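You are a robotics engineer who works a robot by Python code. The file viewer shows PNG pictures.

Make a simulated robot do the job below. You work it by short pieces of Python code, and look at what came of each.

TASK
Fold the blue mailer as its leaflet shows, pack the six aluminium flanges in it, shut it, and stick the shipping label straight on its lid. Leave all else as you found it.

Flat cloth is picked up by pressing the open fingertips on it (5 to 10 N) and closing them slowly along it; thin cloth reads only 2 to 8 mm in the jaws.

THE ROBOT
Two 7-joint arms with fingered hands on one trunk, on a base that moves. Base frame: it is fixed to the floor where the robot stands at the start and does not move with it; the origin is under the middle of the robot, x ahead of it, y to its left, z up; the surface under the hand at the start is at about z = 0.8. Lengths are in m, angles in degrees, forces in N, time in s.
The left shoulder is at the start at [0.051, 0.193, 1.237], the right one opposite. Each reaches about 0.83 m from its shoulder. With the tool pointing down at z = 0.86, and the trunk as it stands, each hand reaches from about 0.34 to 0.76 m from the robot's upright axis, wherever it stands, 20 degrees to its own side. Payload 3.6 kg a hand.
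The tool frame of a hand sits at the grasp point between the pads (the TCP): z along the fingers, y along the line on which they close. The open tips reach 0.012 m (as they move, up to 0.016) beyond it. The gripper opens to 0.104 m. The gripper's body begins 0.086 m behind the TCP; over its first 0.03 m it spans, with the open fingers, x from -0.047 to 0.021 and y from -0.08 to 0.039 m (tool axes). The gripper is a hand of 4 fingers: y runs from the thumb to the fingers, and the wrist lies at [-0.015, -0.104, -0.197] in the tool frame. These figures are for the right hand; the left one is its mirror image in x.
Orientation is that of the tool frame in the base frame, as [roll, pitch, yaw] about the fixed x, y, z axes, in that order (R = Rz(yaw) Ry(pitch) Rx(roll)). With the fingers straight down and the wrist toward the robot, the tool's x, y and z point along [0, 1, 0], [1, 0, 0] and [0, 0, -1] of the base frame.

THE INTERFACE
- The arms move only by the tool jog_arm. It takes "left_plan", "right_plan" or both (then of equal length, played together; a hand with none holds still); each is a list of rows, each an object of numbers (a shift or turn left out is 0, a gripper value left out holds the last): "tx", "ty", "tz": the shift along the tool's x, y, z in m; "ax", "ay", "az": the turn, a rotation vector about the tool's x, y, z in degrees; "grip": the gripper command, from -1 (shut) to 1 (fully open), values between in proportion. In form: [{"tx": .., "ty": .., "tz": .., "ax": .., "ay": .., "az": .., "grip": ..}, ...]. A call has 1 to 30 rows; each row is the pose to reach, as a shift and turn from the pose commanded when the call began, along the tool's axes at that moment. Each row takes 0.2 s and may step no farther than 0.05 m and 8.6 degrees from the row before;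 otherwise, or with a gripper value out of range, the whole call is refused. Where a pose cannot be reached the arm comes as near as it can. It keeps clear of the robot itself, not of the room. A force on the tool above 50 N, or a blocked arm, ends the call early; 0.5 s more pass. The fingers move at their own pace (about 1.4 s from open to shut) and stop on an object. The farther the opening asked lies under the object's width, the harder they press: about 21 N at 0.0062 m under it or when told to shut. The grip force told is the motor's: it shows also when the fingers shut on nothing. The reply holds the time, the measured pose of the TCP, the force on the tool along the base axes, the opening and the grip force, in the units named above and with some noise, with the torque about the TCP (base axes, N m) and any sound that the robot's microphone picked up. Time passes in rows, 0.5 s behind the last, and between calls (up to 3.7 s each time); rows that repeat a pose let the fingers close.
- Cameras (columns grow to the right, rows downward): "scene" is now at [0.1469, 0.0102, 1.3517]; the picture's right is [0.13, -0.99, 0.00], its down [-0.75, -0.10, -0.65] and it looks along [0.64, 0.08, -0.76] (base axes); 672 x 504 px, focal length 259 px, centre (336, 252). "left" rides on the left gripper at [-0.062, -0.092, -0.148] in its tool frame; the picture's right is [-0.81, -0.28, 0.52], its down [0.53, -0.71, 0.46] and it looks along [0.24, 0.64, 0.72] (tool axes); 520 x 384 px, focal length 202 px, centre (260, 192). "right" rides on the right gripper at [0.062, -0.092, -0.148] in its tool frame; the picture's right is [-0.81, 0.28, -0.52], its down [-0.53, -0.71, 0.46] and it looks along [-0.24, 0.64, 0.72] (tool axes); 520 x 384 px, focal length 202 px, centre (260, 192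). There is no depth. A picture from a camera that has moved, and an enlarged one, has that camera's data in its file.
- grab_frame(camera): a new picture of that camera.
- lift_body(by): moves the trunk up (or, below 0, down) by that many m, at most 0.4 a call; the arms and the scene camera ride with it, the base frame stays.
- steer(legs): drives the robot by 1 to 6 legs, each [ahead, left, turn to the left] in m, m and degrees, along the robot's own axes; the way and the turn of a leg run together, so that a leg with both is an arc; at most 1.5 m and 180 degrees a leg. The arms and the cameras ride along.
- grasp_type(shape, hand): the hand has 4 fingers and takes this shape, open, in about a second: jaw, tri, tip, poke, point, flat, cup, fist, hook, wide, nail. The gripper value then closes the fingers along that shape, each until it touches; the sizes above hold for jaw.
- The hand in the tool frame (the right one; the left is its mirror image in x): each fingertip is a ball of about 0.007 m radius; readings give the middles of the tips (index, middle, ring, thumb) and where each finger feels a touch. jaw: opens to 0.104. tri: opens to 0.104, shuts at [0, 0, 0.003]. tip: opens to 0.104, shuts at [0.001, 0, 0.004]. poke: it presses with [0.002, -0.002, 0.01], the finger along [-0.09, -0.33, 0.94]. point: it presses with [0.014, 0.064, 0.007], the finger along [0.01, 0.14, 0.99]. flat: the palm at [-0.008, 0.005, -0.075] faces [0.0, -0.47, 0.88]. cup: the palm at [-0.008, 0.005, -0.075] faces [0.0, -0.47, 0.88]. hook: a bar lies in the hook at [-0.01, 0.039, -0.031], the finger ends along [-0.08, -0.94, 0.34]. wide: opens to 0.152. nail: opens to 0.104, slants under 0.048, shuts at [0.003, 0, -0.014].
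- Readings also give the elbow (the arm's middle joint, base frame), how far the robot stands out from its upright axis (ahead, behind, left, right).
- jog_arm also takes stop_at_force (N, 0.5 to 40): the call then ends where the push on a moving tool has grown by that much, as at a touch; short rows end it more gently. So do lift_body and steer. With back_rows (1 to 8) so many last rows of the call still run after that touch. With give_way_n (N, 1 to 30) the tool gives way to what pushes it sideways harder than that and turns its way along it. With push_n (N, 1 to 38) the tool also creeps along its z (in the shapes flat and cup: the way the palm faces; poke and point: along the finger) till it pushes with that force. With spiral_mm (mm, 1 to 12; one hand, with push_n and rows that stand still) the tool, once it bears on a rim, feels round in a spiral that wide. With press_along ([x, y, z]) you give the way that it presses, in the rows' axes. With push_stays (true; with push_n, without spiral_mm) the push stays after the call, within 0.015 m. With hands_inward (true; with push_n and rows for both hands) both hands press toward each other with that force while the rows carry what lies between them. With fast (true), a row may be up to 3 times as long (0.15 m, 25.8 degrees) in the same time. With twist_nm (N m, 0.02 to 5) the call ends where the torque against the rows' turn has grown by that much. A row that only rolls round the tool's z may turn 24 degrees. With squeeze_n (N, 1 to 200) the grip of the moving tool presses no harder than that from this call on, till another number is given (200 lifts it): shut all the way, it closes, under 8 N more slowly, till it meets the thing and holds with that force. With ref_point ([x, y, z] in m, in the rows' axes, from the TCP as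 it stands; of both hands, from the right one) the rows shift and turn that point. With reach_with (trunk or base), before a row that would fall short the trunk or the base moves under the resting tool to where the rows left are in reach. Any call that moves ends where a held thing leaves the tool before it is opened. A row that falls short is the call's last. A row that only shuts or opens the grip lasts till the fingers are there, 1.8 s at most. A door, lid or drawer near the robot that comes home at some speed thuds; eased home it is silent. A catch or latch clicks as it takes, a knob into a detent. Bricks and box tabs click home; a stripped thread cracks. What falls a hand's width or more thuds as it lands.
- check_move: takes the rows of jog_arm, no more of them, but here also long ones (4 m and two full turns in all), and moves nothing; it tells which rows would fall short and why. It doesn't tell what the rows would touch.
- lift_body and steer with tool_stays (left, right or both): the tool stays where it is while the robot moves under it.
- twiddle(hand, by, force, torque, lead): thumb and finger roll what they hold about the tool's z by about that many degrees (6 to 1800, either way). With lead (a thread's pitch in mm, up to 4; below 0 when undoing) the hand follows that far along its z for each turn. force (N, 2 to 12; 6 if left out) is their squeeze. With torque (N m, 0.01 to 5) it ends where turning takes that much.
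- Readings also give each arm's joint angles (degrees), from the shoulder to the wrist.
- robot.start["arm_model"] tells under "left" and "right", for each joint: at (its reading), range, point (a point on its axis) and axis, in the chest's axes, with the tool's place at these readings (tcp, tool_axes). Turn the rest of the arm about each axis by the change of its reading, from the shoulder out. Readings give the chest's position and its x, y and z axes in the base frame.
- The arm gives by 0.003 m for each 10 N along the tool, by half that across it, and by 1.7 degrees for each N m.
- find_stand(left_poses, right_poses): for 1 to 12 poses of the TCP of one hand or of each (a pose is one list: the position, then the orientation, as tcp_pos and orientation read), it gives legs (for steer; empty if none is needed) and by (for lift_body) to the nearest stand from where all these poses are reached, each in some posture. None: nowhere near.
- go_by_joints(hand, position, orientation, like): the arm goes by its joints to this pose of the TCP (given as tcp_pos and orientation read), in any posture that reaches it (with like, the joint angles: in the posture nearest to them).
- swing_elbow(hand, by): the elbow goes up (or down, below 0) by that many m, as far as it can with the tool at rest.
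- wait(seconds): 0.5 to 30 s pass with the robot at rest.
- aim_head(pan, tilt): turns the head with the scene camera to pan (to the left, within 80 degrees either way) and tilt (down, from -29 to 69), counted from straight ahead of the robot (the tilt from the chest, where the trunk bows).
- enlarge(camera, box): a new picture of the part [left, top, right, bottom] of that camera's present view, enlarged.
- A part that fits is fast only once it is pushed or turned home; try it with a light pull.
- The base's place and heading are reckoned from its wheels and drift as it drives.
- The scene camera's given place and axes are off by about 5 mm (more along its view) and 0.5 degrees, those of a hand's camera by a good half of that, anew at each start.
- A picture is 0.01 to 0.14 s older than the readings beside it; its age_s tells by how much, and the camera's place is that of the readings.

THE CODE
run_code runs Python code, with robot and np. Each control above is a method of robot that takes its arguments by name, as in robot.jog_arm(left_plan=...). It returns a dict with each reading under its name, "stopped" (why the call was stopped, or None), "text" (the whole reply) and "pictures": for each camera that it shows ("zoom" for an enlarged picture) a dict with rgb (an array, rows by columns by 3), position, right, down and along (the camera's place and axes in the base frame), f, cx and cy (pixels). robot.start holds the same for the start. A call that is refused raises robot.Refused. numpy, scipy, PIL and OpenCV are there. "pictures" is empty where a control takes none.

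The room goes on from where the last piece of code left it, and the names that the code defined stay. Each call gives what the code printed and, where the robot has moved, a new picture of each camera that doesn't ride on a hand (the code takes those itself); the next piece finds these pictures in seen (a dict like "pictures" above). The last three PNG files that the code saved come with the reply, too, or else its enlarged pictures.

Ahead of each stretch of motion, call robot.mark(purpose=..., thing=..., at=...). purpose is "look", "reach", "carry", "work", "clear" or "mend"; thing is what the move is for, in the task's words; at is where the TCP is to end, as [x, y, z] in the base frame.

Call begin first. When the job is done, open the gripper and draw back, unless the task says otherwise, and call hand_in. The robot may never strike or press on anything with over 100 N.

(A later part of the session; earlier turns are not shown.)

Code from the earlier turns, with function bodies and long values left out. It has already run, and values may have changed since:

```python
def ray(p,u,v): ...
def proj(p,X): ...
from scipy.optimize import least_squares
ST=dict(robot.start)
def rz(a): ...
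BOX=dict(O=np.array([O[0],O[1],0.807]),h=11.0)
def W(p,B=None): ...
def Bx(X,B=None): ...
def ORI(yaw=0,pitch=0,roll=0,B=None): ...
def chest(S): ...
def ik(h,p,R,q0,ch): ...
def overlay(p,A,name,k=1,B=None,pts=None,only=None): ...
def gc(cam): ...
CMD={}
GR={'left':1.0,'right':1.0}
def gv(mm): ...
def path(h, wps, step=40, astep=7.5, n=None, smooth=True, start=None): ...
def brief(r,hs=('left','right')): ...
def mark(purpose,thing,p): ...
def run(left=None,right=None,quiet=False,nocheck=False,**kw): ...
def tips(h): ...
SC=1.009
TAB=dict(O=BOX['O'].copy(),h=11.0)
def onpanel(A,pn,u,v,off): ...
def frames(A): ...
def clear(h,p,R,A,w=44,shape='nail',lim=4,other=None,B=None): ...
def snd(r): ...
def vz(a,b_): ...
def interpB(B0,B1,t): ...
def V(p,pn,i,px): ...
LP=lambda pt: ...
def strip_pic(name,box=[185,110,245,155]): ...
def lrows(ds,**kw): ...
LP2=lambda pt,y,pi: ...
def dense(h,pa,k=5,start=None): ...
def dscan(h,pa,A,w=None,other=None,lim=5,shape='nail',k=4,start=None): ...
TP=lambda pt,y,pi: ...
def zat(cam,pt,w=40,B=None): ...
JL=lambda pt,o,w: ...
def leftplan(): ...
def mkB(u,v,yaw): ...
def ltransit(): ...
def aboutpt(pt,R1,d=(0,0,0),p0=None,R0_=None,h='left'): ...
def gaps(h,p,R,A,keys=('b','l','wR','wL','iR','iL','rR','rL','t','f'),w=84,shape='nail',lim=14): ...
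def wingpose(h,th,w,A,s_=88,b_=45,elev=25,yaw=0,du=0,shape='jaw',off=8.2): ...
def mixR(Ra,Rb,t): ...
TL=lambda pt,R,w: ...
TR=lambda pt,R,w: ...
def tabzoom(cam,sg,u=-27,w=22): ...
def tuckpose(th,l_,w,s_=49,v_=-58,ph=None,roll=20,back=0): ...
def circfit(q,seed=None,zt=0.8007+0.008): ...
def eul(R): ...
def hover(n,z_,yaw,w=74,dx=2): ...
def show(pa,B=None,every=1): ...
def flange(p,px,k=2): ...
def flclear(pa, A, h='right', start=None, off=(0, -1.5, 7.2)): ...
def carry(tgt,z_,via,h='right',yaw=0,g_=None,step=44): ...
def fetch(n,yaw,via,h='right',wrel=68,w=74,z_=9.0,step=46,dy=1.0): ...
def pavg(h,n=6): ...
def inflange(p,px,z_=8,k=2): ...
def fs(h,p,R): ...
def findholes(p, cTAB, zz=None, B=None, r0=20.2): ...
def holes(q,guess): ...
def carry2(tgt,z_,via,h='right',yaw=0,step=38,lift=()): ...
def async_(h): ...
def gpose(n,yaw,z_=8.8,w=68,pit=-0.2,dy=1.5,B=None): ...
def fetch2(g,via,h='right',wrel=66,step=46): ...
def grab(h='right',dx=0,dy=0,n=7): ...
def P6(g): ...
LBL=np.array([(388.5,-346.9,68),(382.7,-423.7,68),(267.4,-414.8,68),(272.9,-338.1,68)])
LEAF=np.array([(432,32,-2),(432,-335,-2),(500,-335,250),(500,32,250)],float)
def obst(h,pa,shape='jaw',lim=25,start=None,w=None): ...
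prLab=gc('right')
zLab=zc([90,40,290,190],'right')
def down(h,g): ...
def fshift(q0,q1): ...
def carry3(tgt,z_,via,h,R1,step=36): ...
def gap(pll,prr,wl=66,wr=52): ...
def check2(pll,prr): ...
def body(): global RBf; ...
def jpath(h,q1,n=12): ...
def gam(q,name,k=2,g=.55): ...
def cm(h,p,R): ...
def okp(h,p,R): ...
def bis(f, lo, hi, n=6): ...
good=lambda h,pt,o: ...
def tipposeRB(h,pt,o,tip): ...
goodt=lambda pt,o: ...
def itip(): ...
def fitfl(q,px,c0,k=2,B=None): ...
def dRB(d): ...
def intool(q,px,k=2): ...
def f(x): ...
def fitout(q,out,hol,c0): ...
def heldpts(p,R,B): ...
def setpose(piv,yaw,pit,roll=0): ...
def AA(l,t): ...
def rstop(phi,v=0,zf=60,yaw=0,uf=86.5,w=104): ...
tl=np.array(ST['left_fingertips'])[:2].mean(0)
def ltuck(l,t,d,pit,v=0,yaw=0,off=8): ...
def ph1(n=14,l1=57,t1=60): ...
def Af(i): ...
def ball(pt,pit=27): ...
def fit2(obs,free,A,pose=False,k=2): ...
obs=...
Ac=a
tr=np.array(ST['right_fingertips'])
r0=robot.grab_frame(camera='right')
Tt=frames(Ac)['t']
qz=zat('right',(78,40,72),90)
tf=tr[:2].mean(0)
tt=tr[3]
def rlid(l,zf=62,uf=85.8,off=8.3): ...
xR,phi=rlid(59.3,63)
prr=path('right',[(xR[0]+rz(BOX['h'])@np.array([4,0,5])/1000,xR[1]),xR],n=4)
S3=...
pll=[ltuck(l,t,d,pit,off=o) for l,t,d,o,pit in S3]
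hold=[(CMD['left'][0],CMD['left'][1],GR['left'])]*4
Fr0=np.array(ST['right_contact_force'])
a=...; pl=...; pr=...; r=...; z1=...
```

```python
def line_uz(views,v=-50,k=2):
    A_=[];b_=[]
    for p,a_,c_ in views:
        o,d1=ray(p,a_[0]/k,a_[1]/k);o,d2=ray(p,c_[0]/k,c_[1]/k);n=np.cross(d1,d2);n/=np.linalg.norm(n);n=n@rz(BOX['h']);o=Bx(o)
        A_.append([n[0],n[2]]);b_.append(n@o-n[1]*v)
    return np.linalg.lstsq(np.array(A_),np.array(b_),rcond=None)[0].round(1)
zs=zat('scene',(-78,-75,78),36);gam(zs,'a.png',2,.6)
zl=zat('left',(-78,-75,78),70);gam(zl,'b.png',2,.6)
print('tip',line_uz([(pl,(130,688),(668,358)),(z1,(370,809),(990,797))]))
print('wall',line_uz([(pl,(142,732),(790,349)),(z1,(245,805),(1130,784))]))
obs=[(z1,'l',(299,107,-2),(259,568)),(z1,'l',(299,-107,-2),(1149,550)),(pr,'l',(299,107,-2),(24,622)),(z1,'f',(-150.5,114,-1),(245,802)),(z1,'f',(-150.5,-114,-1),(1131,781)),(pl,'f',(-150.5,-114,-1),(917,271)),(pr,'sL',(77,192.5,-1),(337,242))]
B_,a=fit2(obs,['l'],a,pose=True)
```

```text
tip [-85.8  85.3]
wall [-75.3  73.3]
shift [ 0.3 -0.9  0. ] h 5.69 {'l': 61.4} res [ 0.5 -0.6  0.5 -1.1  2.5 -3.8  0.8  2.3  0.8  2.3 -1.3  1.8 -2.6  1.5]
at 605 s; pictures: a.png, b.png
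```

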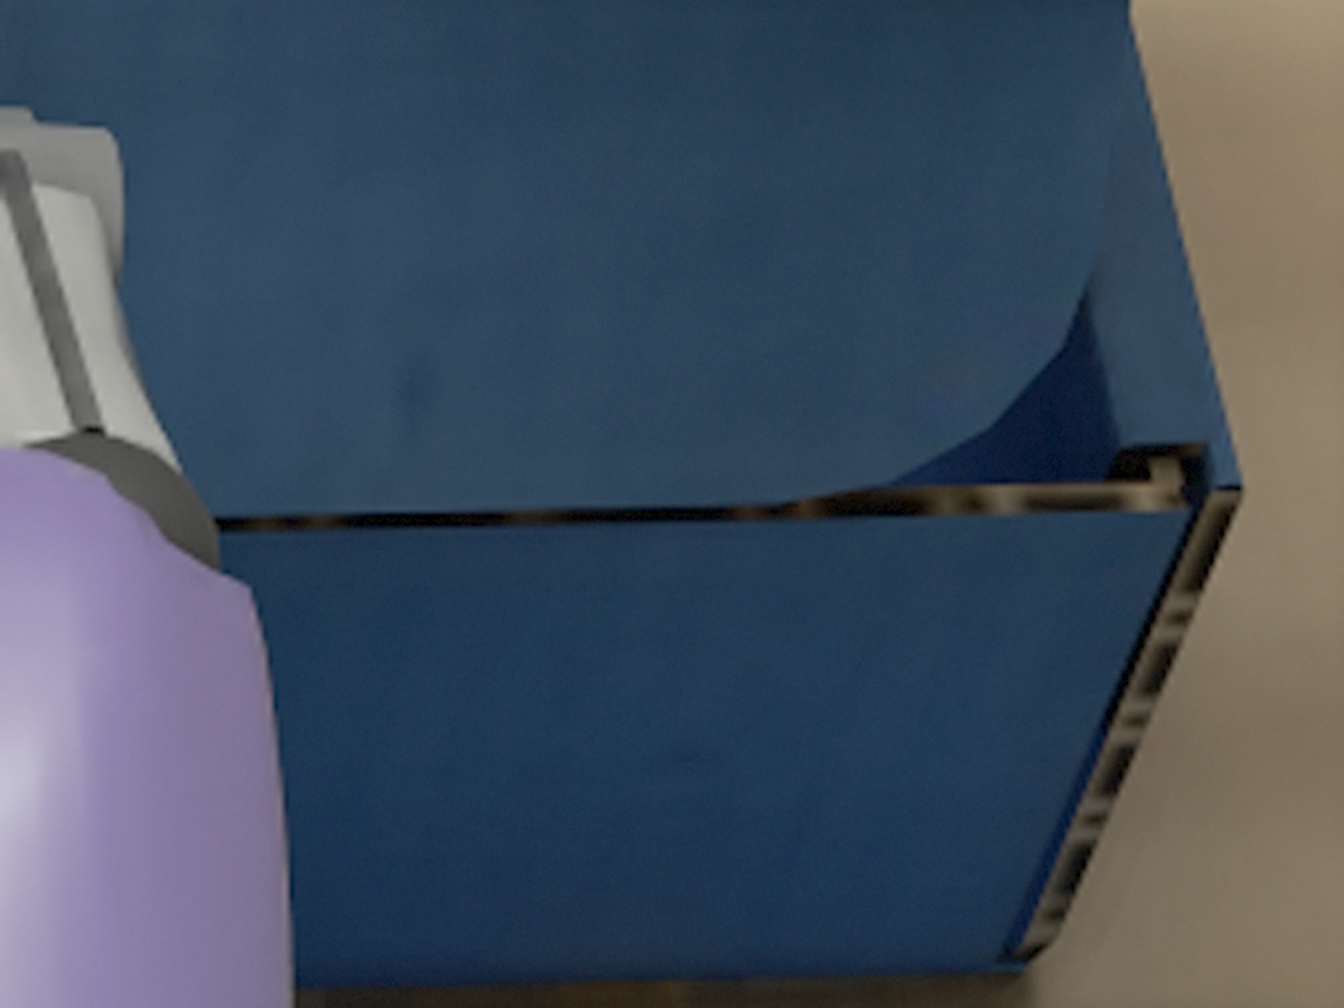

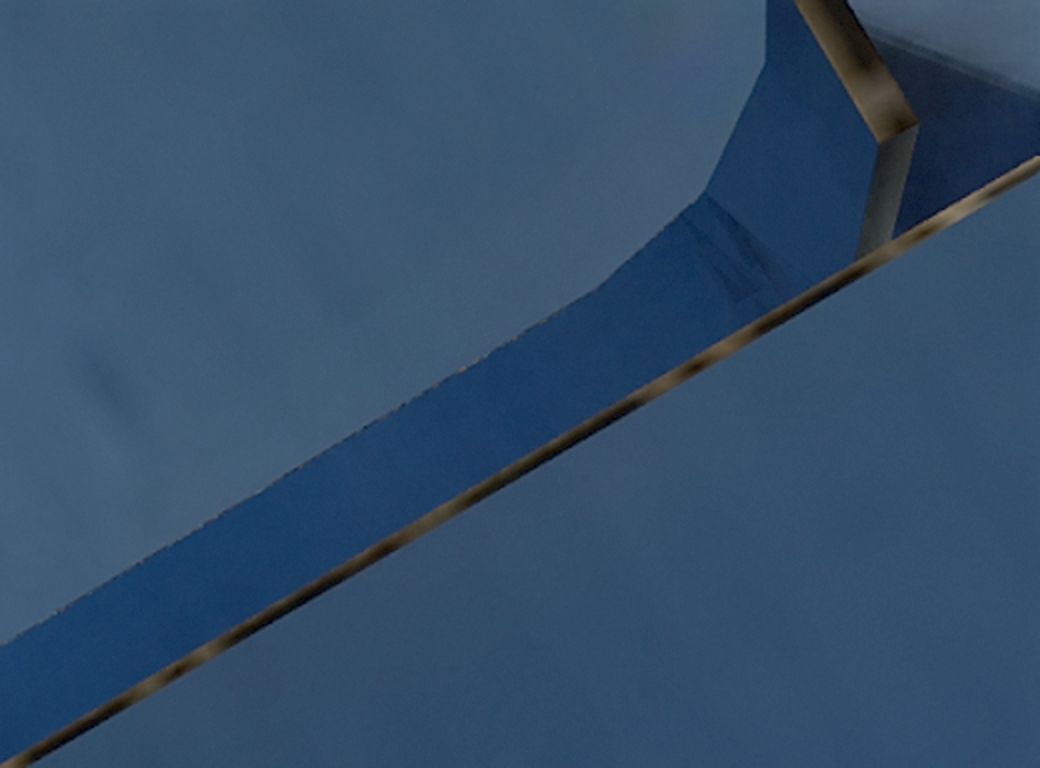

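```python
pc,Rc=CMD['left'];bc=Bx(pc+Rc@tl)
def bm(l,t,d): return onpanel(AA(l,t),'t',299+d,0,8.6)
b0=bm(61.4,90,40);print(bc,b0)
pa=[ball(bc+bm(l,t,d)-b0+[e,0,0],40) for l,t,d,e in [(61.1,95,39.4,.2),(60.8,100,38.8,.4),(60.6,105,38.2,.6)]]
print([Bx(x[0]+x[1]@tl).round(1) for x in pa])
r=run(left=pa);snd(r);brief(r,['right'])
zs=zat('scene',(-78,-75,78),36);gam(zs,'a.png',2,.6)
zl=zat('left',(-78,-75,78),70);gam(zl,'b.png',2,.6)
```

```text
[-75.7924   0.     114.386 ] [-80.844    0.     112.7062]
[array([-72.3,   0. , 113.6]), array([-68.8,   0. , 113. ]), array([-65.2,  -0. , 112.4])]
  > left joints allow a turn about the tool's z of: [130.0, -30.0]
  > stops so far: 3, the hardest at 62 N
left B [-104.    -0.4   88.2] F [-6.2 -0.3  2.2] w 0.0701 gf 0.1 err [-4.3 -0.1 -0.2] 0.2 elb [-397.  288.  215.] {'touch': [[-0.0045, 0.0445, 0.0118], [0.0132, 0.0479, 0.007], None, None]}
SOUND: []
  > left joints allow a turn about the tool's z of: [130.0, -30.0]
  > stops so far: 3, the hardest at 62 N
right B [38.7 -1.2 99.6] F [ 4.7  0.6 -0.2] w 0.0952 gf 0.0 err [-1.  -1.2 -0.3] 0.6 elb [-209. -103.  338.] {'touch': [[0.0091, 0.0503, 0.0068], None, None, None]}
at 609 s; pictures: scene, a.png, b.png
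```

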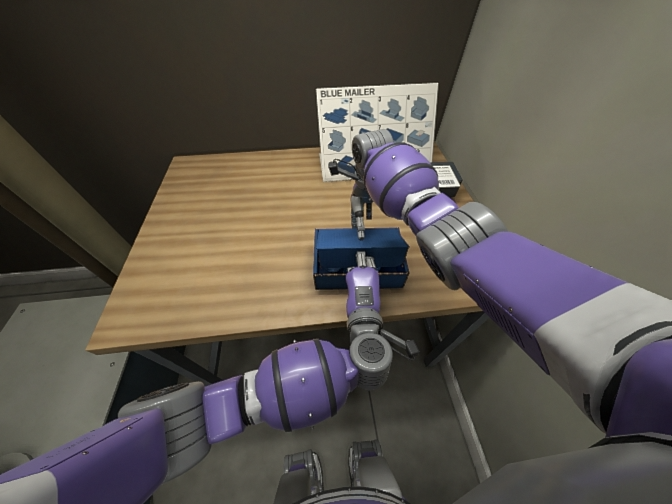

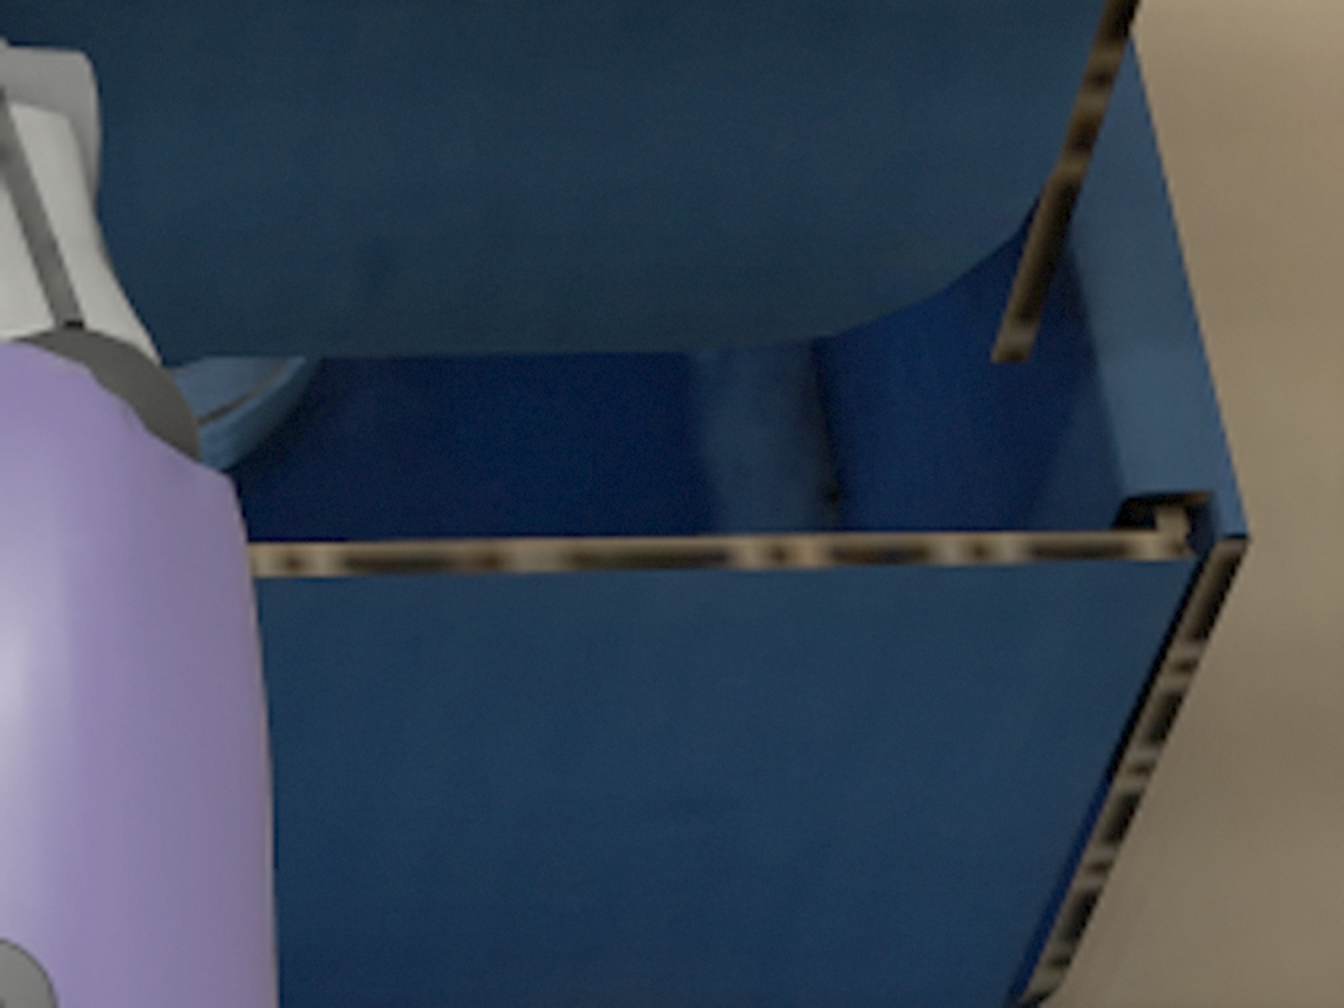

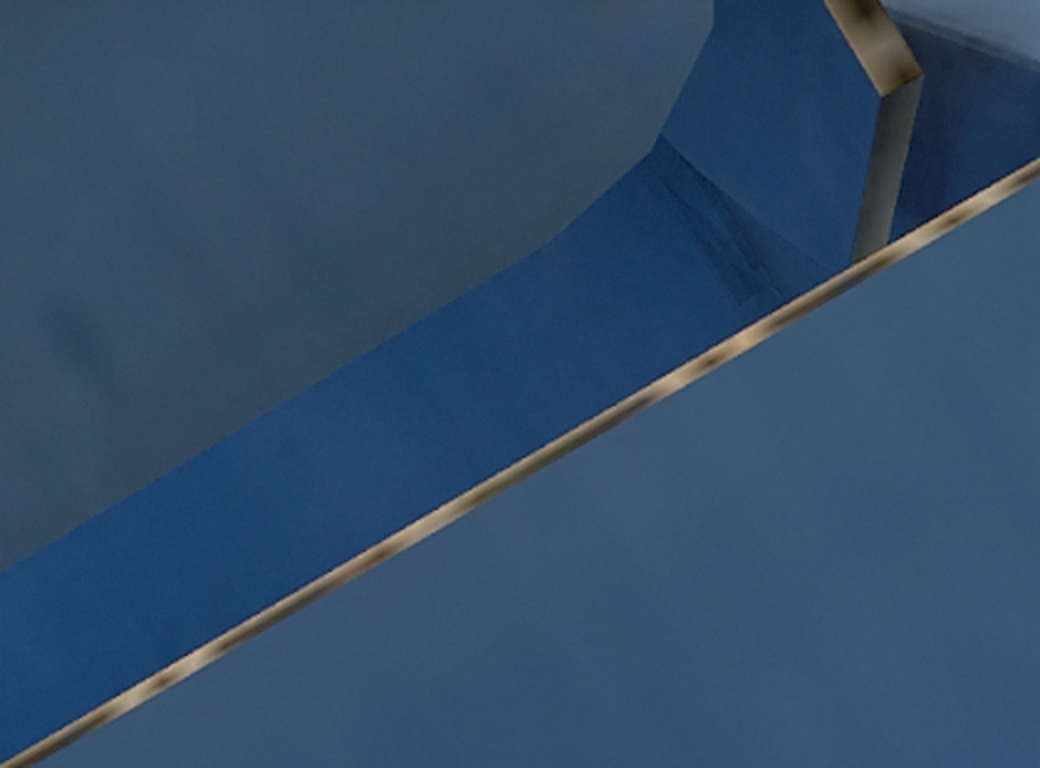

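```python
print('tip',line_uz([(zl,(0,571),(548,243)),(zs,(165,358),(810,341))],v=-65))
print('wall outer',line_uz([(zl,(10,768),(1040,172)),(zs,(250,577),(1190,558))],v=-65))
print('wall inner',line_uz([(zl,(0,757),(1040,156)),(zs,(250,544),(1150,529))],v=-65))
print(Bx(tips('left')).round(1),Bx(tips('right')).round(1))
z1=zat('scene',(0,0,100),140);overlay(z1,AA(60.6,104),'a.png',2,only=['t','l','sR','sL','f'])
```

```text
tip [-65.2  81. ]
wall outer [-81.5  74.4]
wall inner [-78.5  74.2]
[[ -70.2   -8.7  109.7]
 [ -69.4    9.   112.2]
 [-144.4   24.2  126.1]
 [-134.7   -0.5   58.8]] [[ 80.7   6.2  65.4]
 [ 85.4 -10.1  61.7]
 [ 64.8 -25.8 149. ]
 [-11.3  -0.8 133.6]]
at 611 s; pictures: a.png
```

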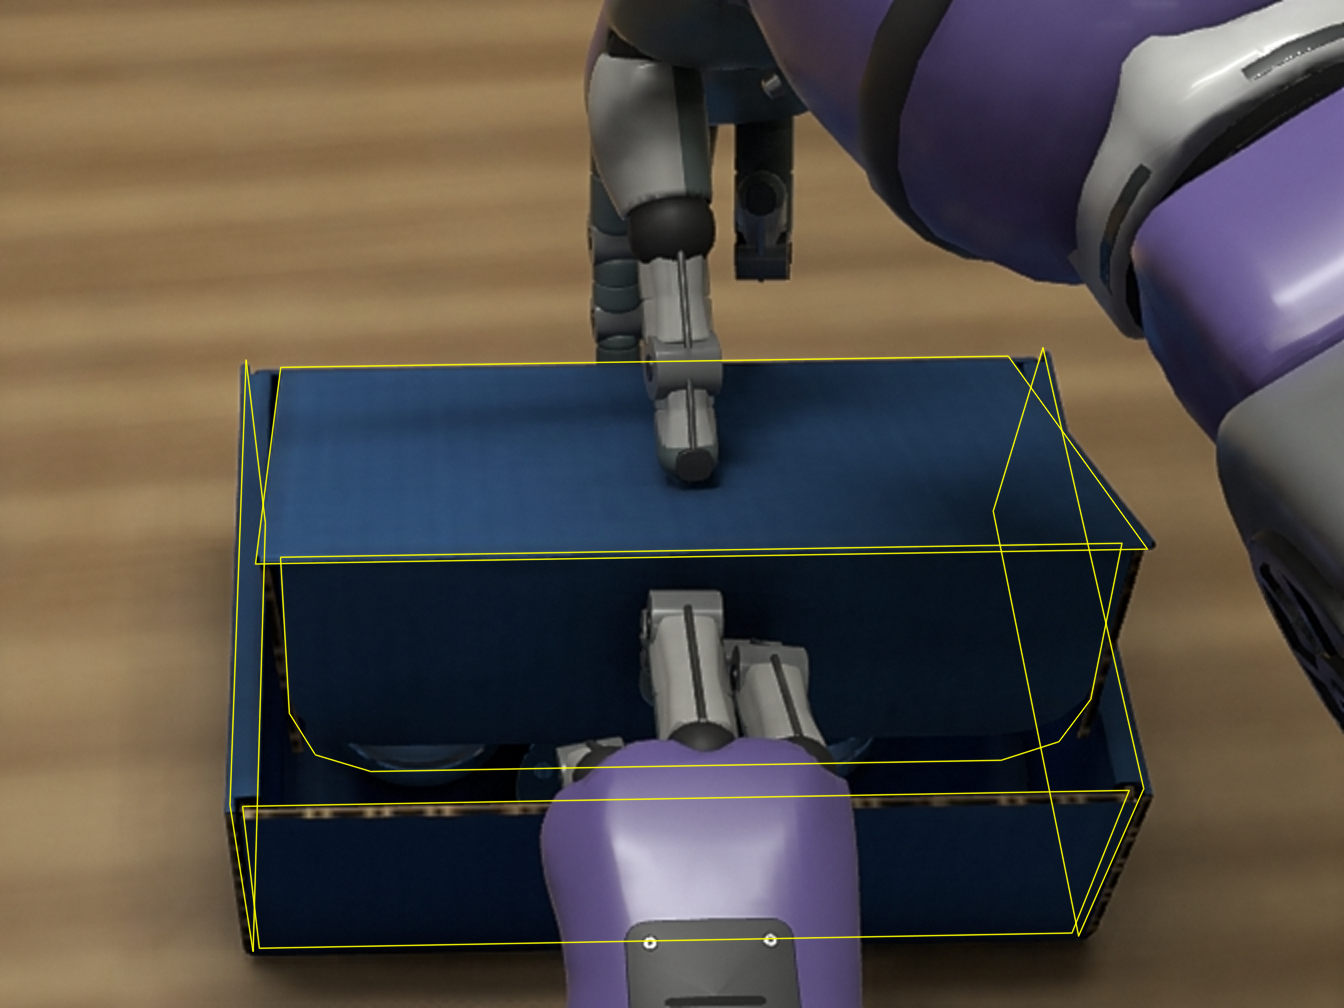

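```python
BOX['O']=W((-3.8,-0.5,0));BOX['h']+=0.2
pc,Rc=CMD['left'];bc=Bx(pc+Rc@tl);print(bc,bm(60.3,110,38))
b0=bm(60.3,110,38)
LS=[(62,109,38,0),(64.5,108,38,-.3),(67,107,38,-.6),(69,105.5,38,-1)]
pll=[ball(bc+bm(l,t,d)-b0+[e,0,0],40) for l,t,d,e in LS]
be=Bx(pll[-1][0]+pll[-1][1]@tl)
pll+=[ball(be+[-8,0,2],40),ball(be+[-22,2,6],39),ball(be+[-38,8,14],37)]
ls=[61,63.5,66,68,69.5,71.5,74.5,78]
prr=[rlid(l,63,89.3)[0] for l in ls]
print(Bx(CMD['right'][0]),[Bx(x[0]).round(1) for x in prr[:2]])
for (l,t,d,e),x in zip(LS,pll): print(Bx(x[0]+x[1]@tl).round(1),clear('left',x[0],x[1],AA(l,t),70,'jaw',12),onpanel(AA(l,t),'t',368,0,1).round(1))
gap(pll,prr,70,104);c=check2(pll,prr);print(c[:30])
if c.startswith('every'):
    mark('work','mailer lid',prr[-1][0])
    r=run(left=pll,right=prr,nocheck=True);snd(r)
    a=AA(78,97)
    z1=zat('scene',(0,0,70),140);overlay(z1,a,'a.png',2,only=['t','l','sR','sL','f'])
    pl=zat('left',(-70,-40,80),220);gam(pl,'b.png',2,.6)
    print(Bx(tips('left')).round(1),Bx(tips('right')).round(1))
```

```text
[-61.4099   0.7144 112.415 ] [-67.4973   0.     110.2918]
[43.5105  0.3981 99.8998] [array([41.8,  0. , 98. ]), array([40.5,  0.1, 96.2])]
[-63.1   0.7 108.4] {'idist/t': 3, 'ipad/t': -5, 'imid/t': 3, 'ringpad/t': -2, 'ring/t': 6, 'mid/t': 3, 'midpad/t': -5} [-66.3   0.   74.2]
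[-65.3   0.7 102.2] {'idist/t': 3, 'ipad/t': -5, 'imid/t': 3, 'ringpad/t': -2, 'ring/t': 6, 'mid/t': 3, 'midpad/t': -5} [-67.3   0.   68.1]
[-67.2   0.7  95.9] {'idist/t': 2, 'ipad/t': -5, 'imid/t': 2, 'ringpad/t': -1, 'ring/t': 6, 'mid/t': 3, 'midpad/t': -4} [-68.1   0.   61.9]
[-69.2   0.7  91. ] {'ipad/f': 12, 'idist/t': 3, 'ipad/t': -4, 'imid/t': 3, 'ringpad/t': -1, 'ring/t': 6, 'mid/t': 3, 'midpad/t': -4} [-69.4   0.   57. ]
gap [44, 44, 45, 46, 50, 60, 72, 70]
every row is in reach
left fin
  > left joints allow a turn about the tool's z of: [140.0, -20.0]
  > right joints allow a turn about the tool's z of: [70.0, -70.0]
  > stops so far: 3, the hardest at 62 N
left B [-143.3    8.1   82.3] F [-0.4 -0.2  0.6] w 0.0692 gf 0.0 err [-0.4 -0.3 -0.5] 0.2 elb [-416.  301.  207.] {}
right B [33.3  0.1 84.9] F [-0.8 -0.4  1.2] w 0.0923 gf 0.0 err [-1.1  0.   0.2] 0.4 elb [-261. -150.  276.] {'touch': [None, None, None, [0.0011, -0.0553, 0.0079]]}
SOUND: []
[[-107.1    0.1  103.2]
 [-107.2   17.4  104.3]
 [-181.2   32.8  122.6]
 [-175.6    8.2   54.7]] [[ 77.1   8.4  64.7]
 [ 88.9  -9.   62.1]
 [ 43.9 -24.5 139.8]
 [-21.1   1.5 100.4]]
at 616 s; pictures: scene, a.png, b.png
```

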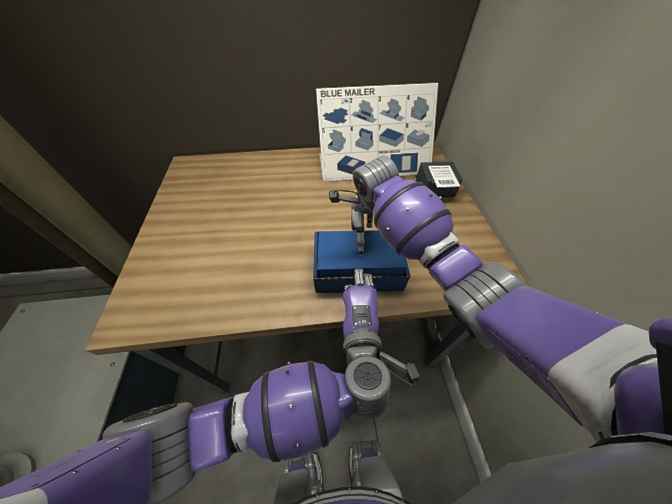

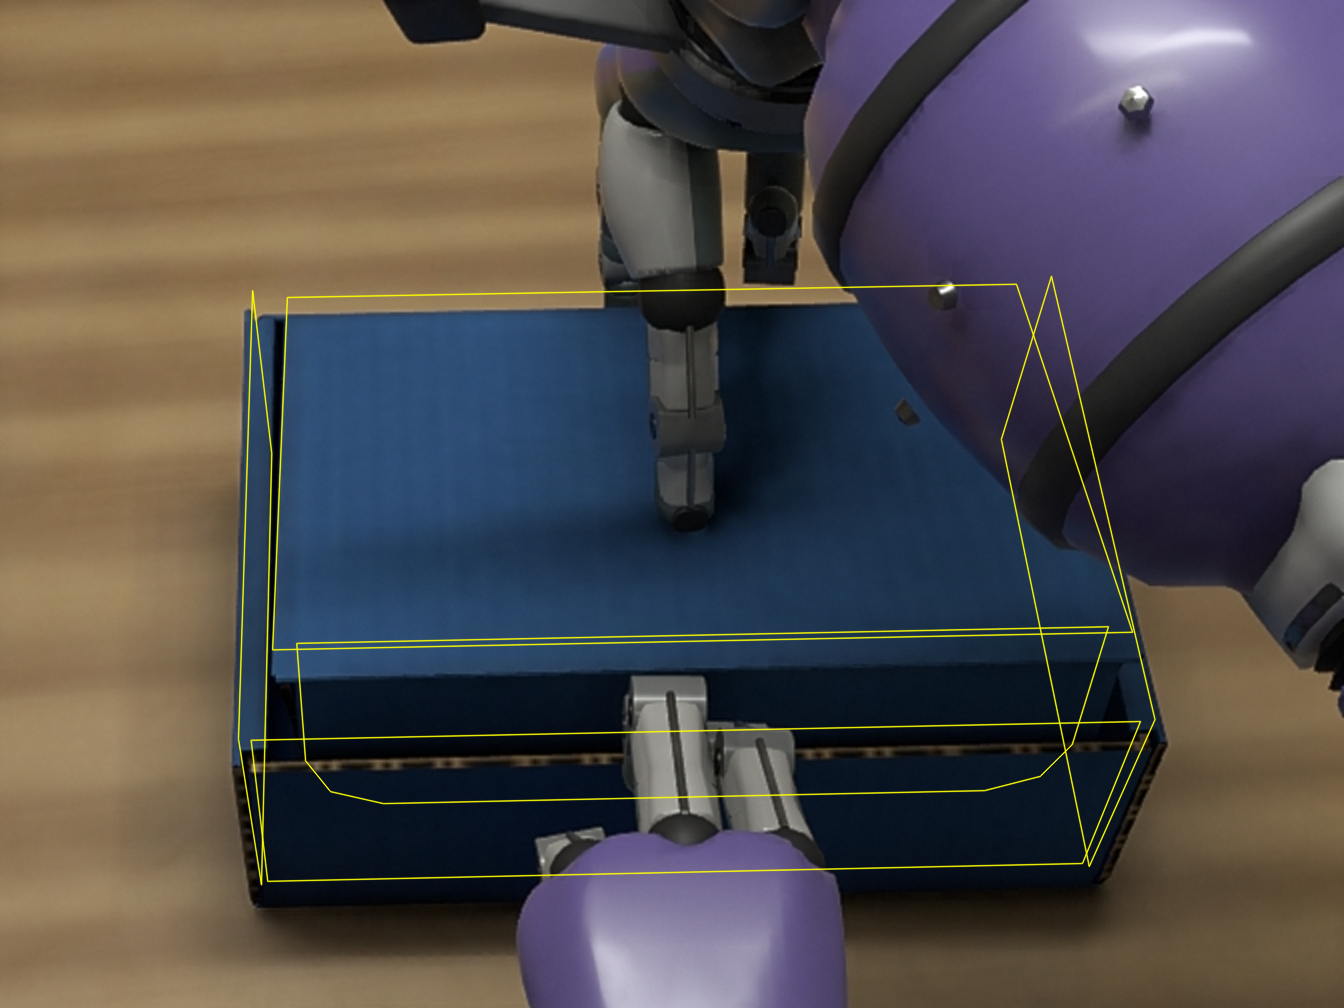

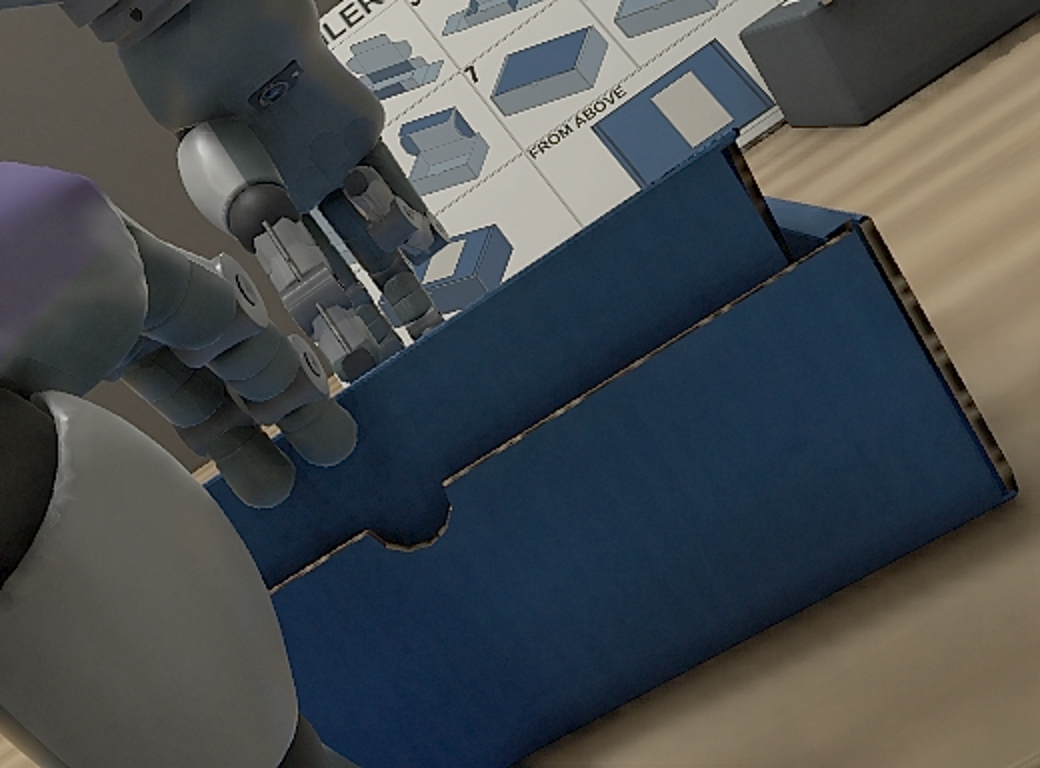

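```python
obs=[(z1,'l',(299,107,-2),(272,679)),(z1,'f',(-150.5,114,-1),(250,767)),(z1,'f',(-150.5,-114,-1),(1148,743)),(pl,'f',(-150.5,-114,-1),(852,224)),(pl,'l',(299,-107,-2),(738,129)),(z1,'sL',(77,192.5,-1),(247,311))]
B_,a=fit2(obs,['l'],a,pose=True);BOX.update(B_)
p,R=CMD['right'];th=Bx(p+R@tt);print('thumb',th,'index',Bx(tips('right')[0]))
def rth(pt,phi): R=ORI(0,phi);return (W(pt)-R@tt,R,GR['right'])
pa=[rth((th[0]-1.2,th[1],94),-17.5),rth((th[0]-2,th[1],88),-15.5),rth((th[0]-2.4,th[1],83),-14),rth((th[0]-2.5,th[1],78),-13)]
ti=np.array(ST['right_fingertips'])[0];print([Bx(x[0]+x[1]@ti).round(1) for x in pa])
mark('work','mailer lid',pa[-1][0])
r=run(right=pa,stop_at_force=6);snd(r)
print(Bx(tips('right')).round(1))
z1=zat('scene',(0,0,70),140);overlay(z1,None,'a.png',2)
pl=zat('left',(-70,-40,70),220);gam(pl,'b.png',2,.6)
```

```text
shift [-7.1 -0.7  0. ] h 6.04 {'l': 78.6} res [ 1.3 -0.8  1.5  1.   0.8  0.4 -1.4  2.  -0.9  1.3  0.4  0.2]
thumb [-15.6501   0.6919 102.9273] index [84.2994  8.2801 64.6844]
[array([84.6,  9.5, 57. ]), array([85. ,  9.5, 54.5]), array([85.5,  9.5, 52.2]), array([85.9,  9.5, 49.1])]
  > right joints allow a turn about the tool's z of: [70.0, -80.0]
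  > stops so far: 3, the hardest at 62 N
right B [38.9  0.7 66. ] F [0.2 0.1 4. ] w 0.0923 gf 0.0 err [-1.6 -0.2  0.8] 0.1 elb [-270. -152.  261.] {'touch': [None, None, None, [-0.0002, -0.0555, 0.0068]]}
SOUND: []
[[ 95.3   9.2  50.5]
 [ 96.4  -8.1  48.2]
 [ 44.7 -24.  121.6]
 [-17.    0.7  77.9]]
at 619 s; pictures: scene, a.png, b.png
```

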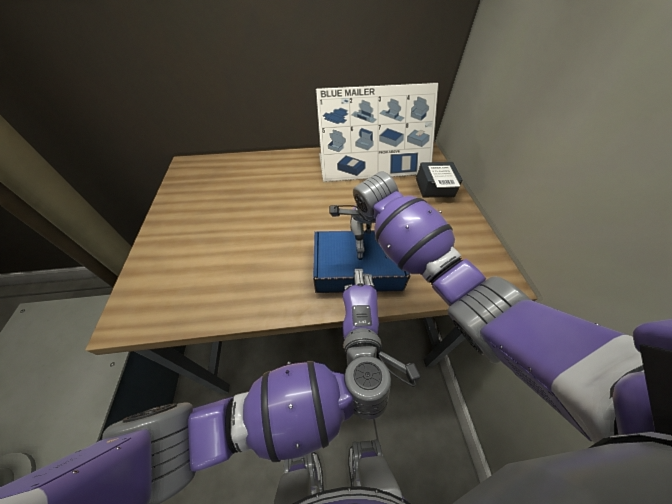

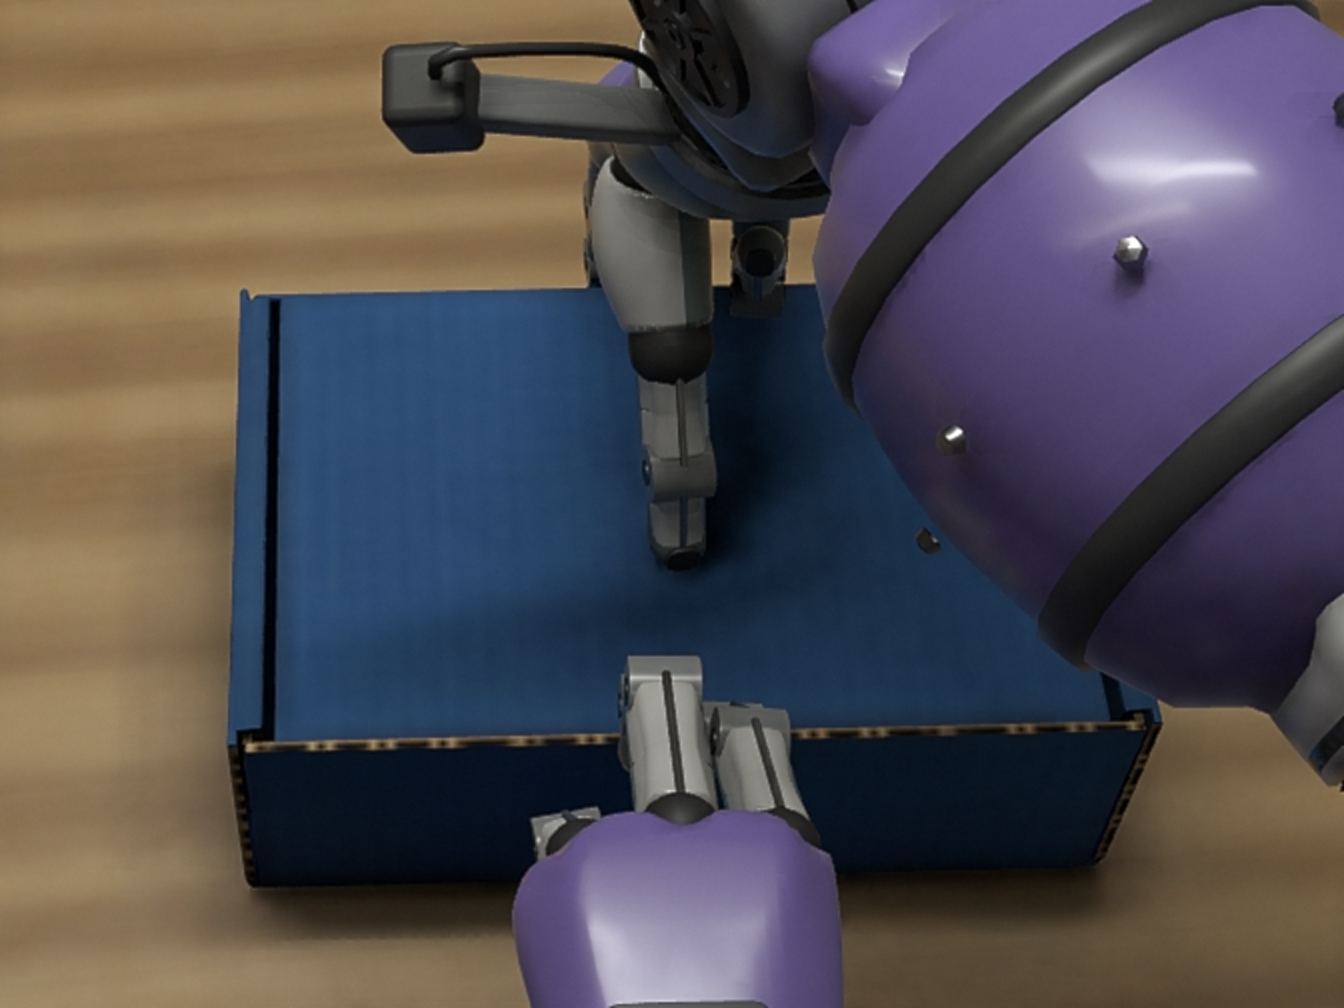

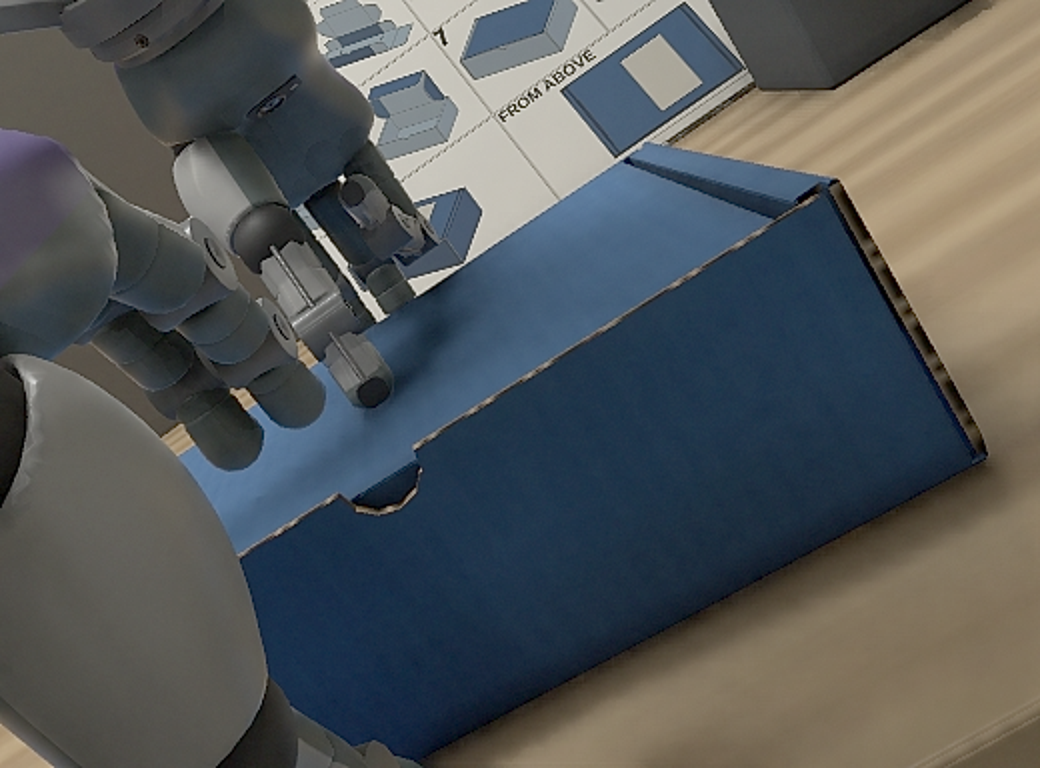

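```python
print(LBL,LEAF)
gam(zLab,'a.png',2,1);gam(prLab,'b.png',2,.8)
q=zat('left',(330,-378,60),60,TAB);gam(q,'c.png',2,.8)
print(Bx(zLab['position'],TAB),Bx(prLab['position'],TAB),Bx(q['position'],TAB))
print(Bx(BOX['O'],TAB),BOX['h']-11)
```

```text
[[ 388.5 -346.9   68. ]
 [ 382.7 -423.7   68. ]
 [ 267.4 -414.8   68. ]
 [ 272.9 -338.1   68. ]] [[ 432.   32.   -2.]
 [ 432. -335.   -2.]
 [ 500. -335.  250.]
 [ 500.   32.  250.]]
[ 197.3028 -285.4282  214.4824] [ 197.3028 -285.4282  214.4824] [-272.2569  -60.381   144.8715]
[ 27.764  -35.8215   0.    ] -4.957449504817689
at 621 s; pictures: a.png, b.png, c.png
```

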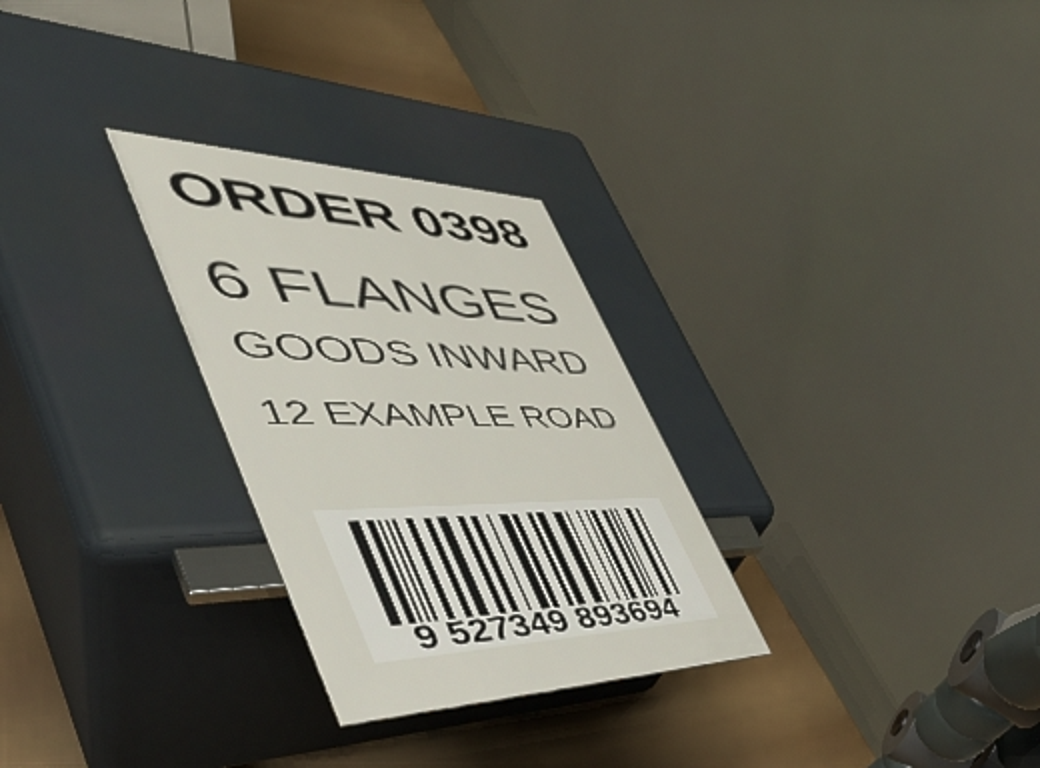

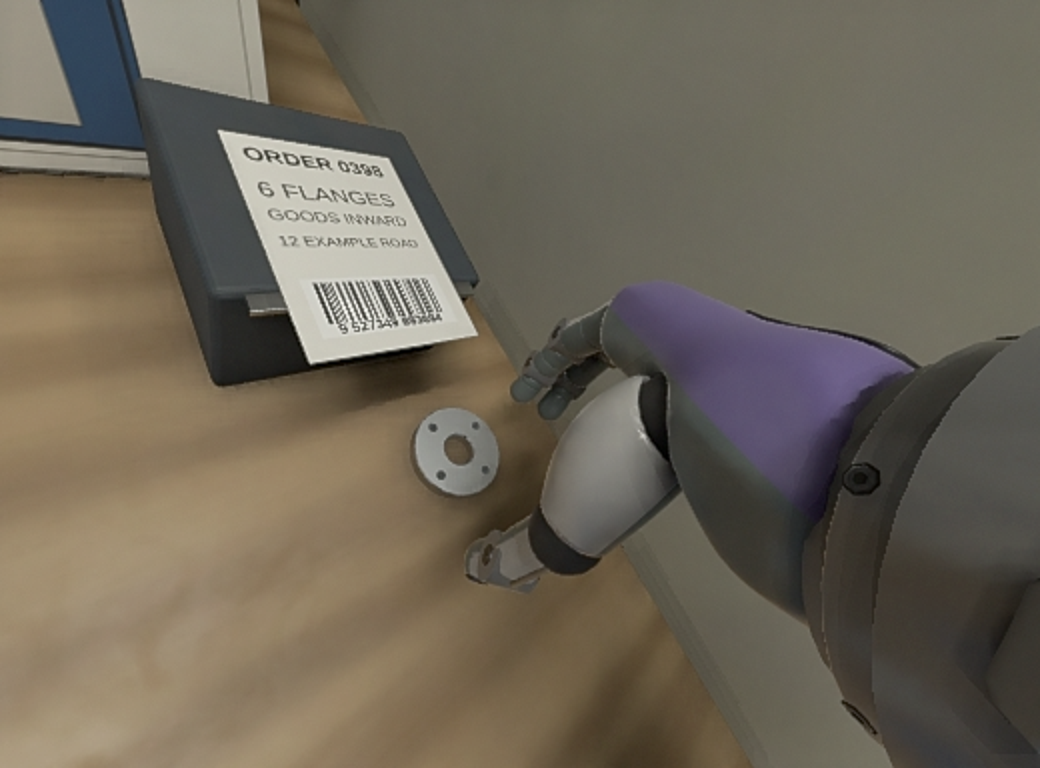

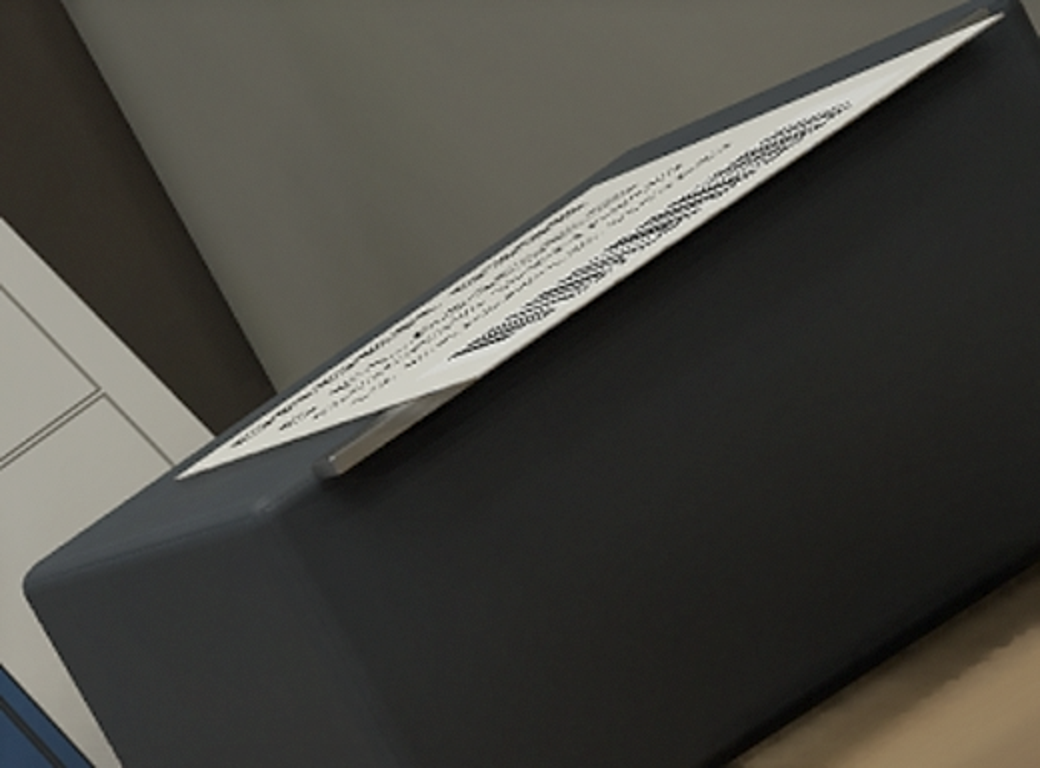

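```python
def RA(head,down,B=TAB): return ORI(head,90-down,0,B)@rz(180)   # thumb on top
def RB(head,down,B=TAB): return ORI(head,90-down,0,B)           # fingers on top
LF=(LBL[2]+LBL[3])/2;LD=(LBL[0]+LBL[1])/2-LF;LD/=np.linalg.norm(LD);print(LF,LD)
pk=W(LF+LD*8,TAB);plc=W((-50,-20,98))
c,A_=chest(ST);qr=np.array(ST['right_joint angles'],float);print(qr)
rng=np.random.default_rng(0)
def sols(h,p,R,ch,q0):
    out=[]
    for q5,q6,q7 in [(0,-40,0),(0,40,0),(90,40,90),(90,-40,90),(-90,40,-90),(-90,-40,-90),(0,30,150),(0,30,-150),(150,-30,0),(-150,-30,0)]:
        q=q0.copy();q[4:]=q5,q6,q7
        q,e,P=ik(h,p,R,q,ch)
        if e<1 and not any(np.abs(q-o[0]).max()<35 for o in out): out.append((q,Bx(P[3],TAB).round(),Bx(P[5],TAB).round()))
    return out
for nm,sh,Rk,Rp in [('A',(95,-105,0),RA(-4.3,6),RA(-5,18)),('B',(95,-105,-80),RB(-4.3,28),RB(-5,20))]:
    ch=(c+rz(11)@np.array(sh)/1000,A_)
    for p,R in ((pk,Rk),(plc,Rp)):
        print(nm,Bx(p,TAB).round())
        for q,e_,w_ in sols('right',p,R,ch,qr): print('    ',q.round(),e_,w_)
```

```text
[ 270.15 -376.45   68.  ] [ 0.9971 -0.0764  0.    ]
[ 42.3  14.1 -31.4  75.8  15.2 -78.7  32.1]
A [ 278. -377.   68.]
     [  40.   29.  -28.   54.   27.  -31. -164.] [-182. -349.  279.] [  94. -348.  192.]
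     [  40.   29.  -27.   54. -153.   31.   15.] [-182. -347.  278.] [  94. -348.  192.]
     [ 37.  16.   1.  54.  20. -37. 172.] [-184. -296.  253.] [  94. -348.  192.]
A [-24. -51.  98.]
     [   4.    9.  -48.  119.  -26.  -88. -129.] [-359. -238.  192.] [-177.  -23.  258.]
     [  68.   20. -114.  119. -164.   94.  119.] [ -96. -289.  340.] [-177.  -23.  258.]
     [  1.   6. -45. 119. 152.  86.  48.] [-372. -226.  192.] [-177.  -23.  258.]
B [ 278. -377.   68.]
     [ 33.  29. -21.  53.  41.  27.  -5.] [-212. -350.  180.] [  54. -375.   68.]
     [  31.   23.   -7.   53. -164.  -24. -172.] [-213. -327.  167.] [  54. -375.   68.]
     [  34.   31.  -26.   53. -131.  -29.  171.] [-210. -358.  186.] [  54. -375.   68.]
B [-24. -51.  98.]
     [  -8.   14.  -48.  106. -117.  -60.  107.] [-423. -269.  124.] [-245.  -47.   67.]
     [-15.   8. -40. 106.  53.  52. -67.] [-454. -239.  129.] [-245.  -47.   67.]
at 621 s; pictures: none, as the robot has not moved
```

```python
async_('right');p,R=CMD['right'];b=Bx(p)
prr=[(W(b+d),R,g_) for d,g_ in [((0,0,5),1),((1,0,18),1),((1,-2,38),gv(96)),((0,-8,56),gv(86)),((0,-18,68),gv(76))]]
pl0,Rl0=CMD['left'];print(Bx(pl0))
Lready=(W((-85,235,150)),ORI(-35,12),gv(30))
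pll=path('left',[(W((-135,70,112)),mixR(Rl0,Lready[1],.3),gv(60)),Lready],step=36)
Ashut=AA(90.5,88)
dscan('left',pll,Ashut,lim=20,shape='jaw');gap(pll,prr,70,104);c=check2(pll,prr);print(c[:30],len(pll))
if c.startswith('every'):
    mark('clear','mailer lid',prr[-1][0])
    r=run(left=pll,right=prr,nocheck=True);snd(r)
    z1=zat('scene',(0,0,70),140);overlay(z1,None,'a.png',2)
    pl=zat('left',(-30,40,70),300);gam(pl,'b.png',2,.6)
    pr=gc('right');gam(pr,'c.png',2,.7)
```

```text
[-135.6808   10.4477   82.8047]
left 7 rows {}
gap [77, 87, 103, 117, 135, 148, 166]
every row is in reach
left fin 7
  > left joints allow a turn about the tool's z of: [10.0, -100.0]
  > right joints allow a turn about the tool's z of: [90.0, -90.0]
  > stops so far: 3, the hardest at 62 N
left B [-85.  235.  148.5] F [-0.3  0.4  0. ] w 0.0288 gf 0.1 err [-0.  -0.  -1.5] 0.4 elb [-371.  539.  404.] {}
right B [ 37.1 -17.8 133.3] F [-0.6 -0.6 -0.5] w 0.0784 gf 0.0 err [-2.6 -0.7  0. ] 0.3 elb [-266. -173.  275.] {}
SOUND: []
at 626 s; pictures: scene, a.png, b.png, c.png
```

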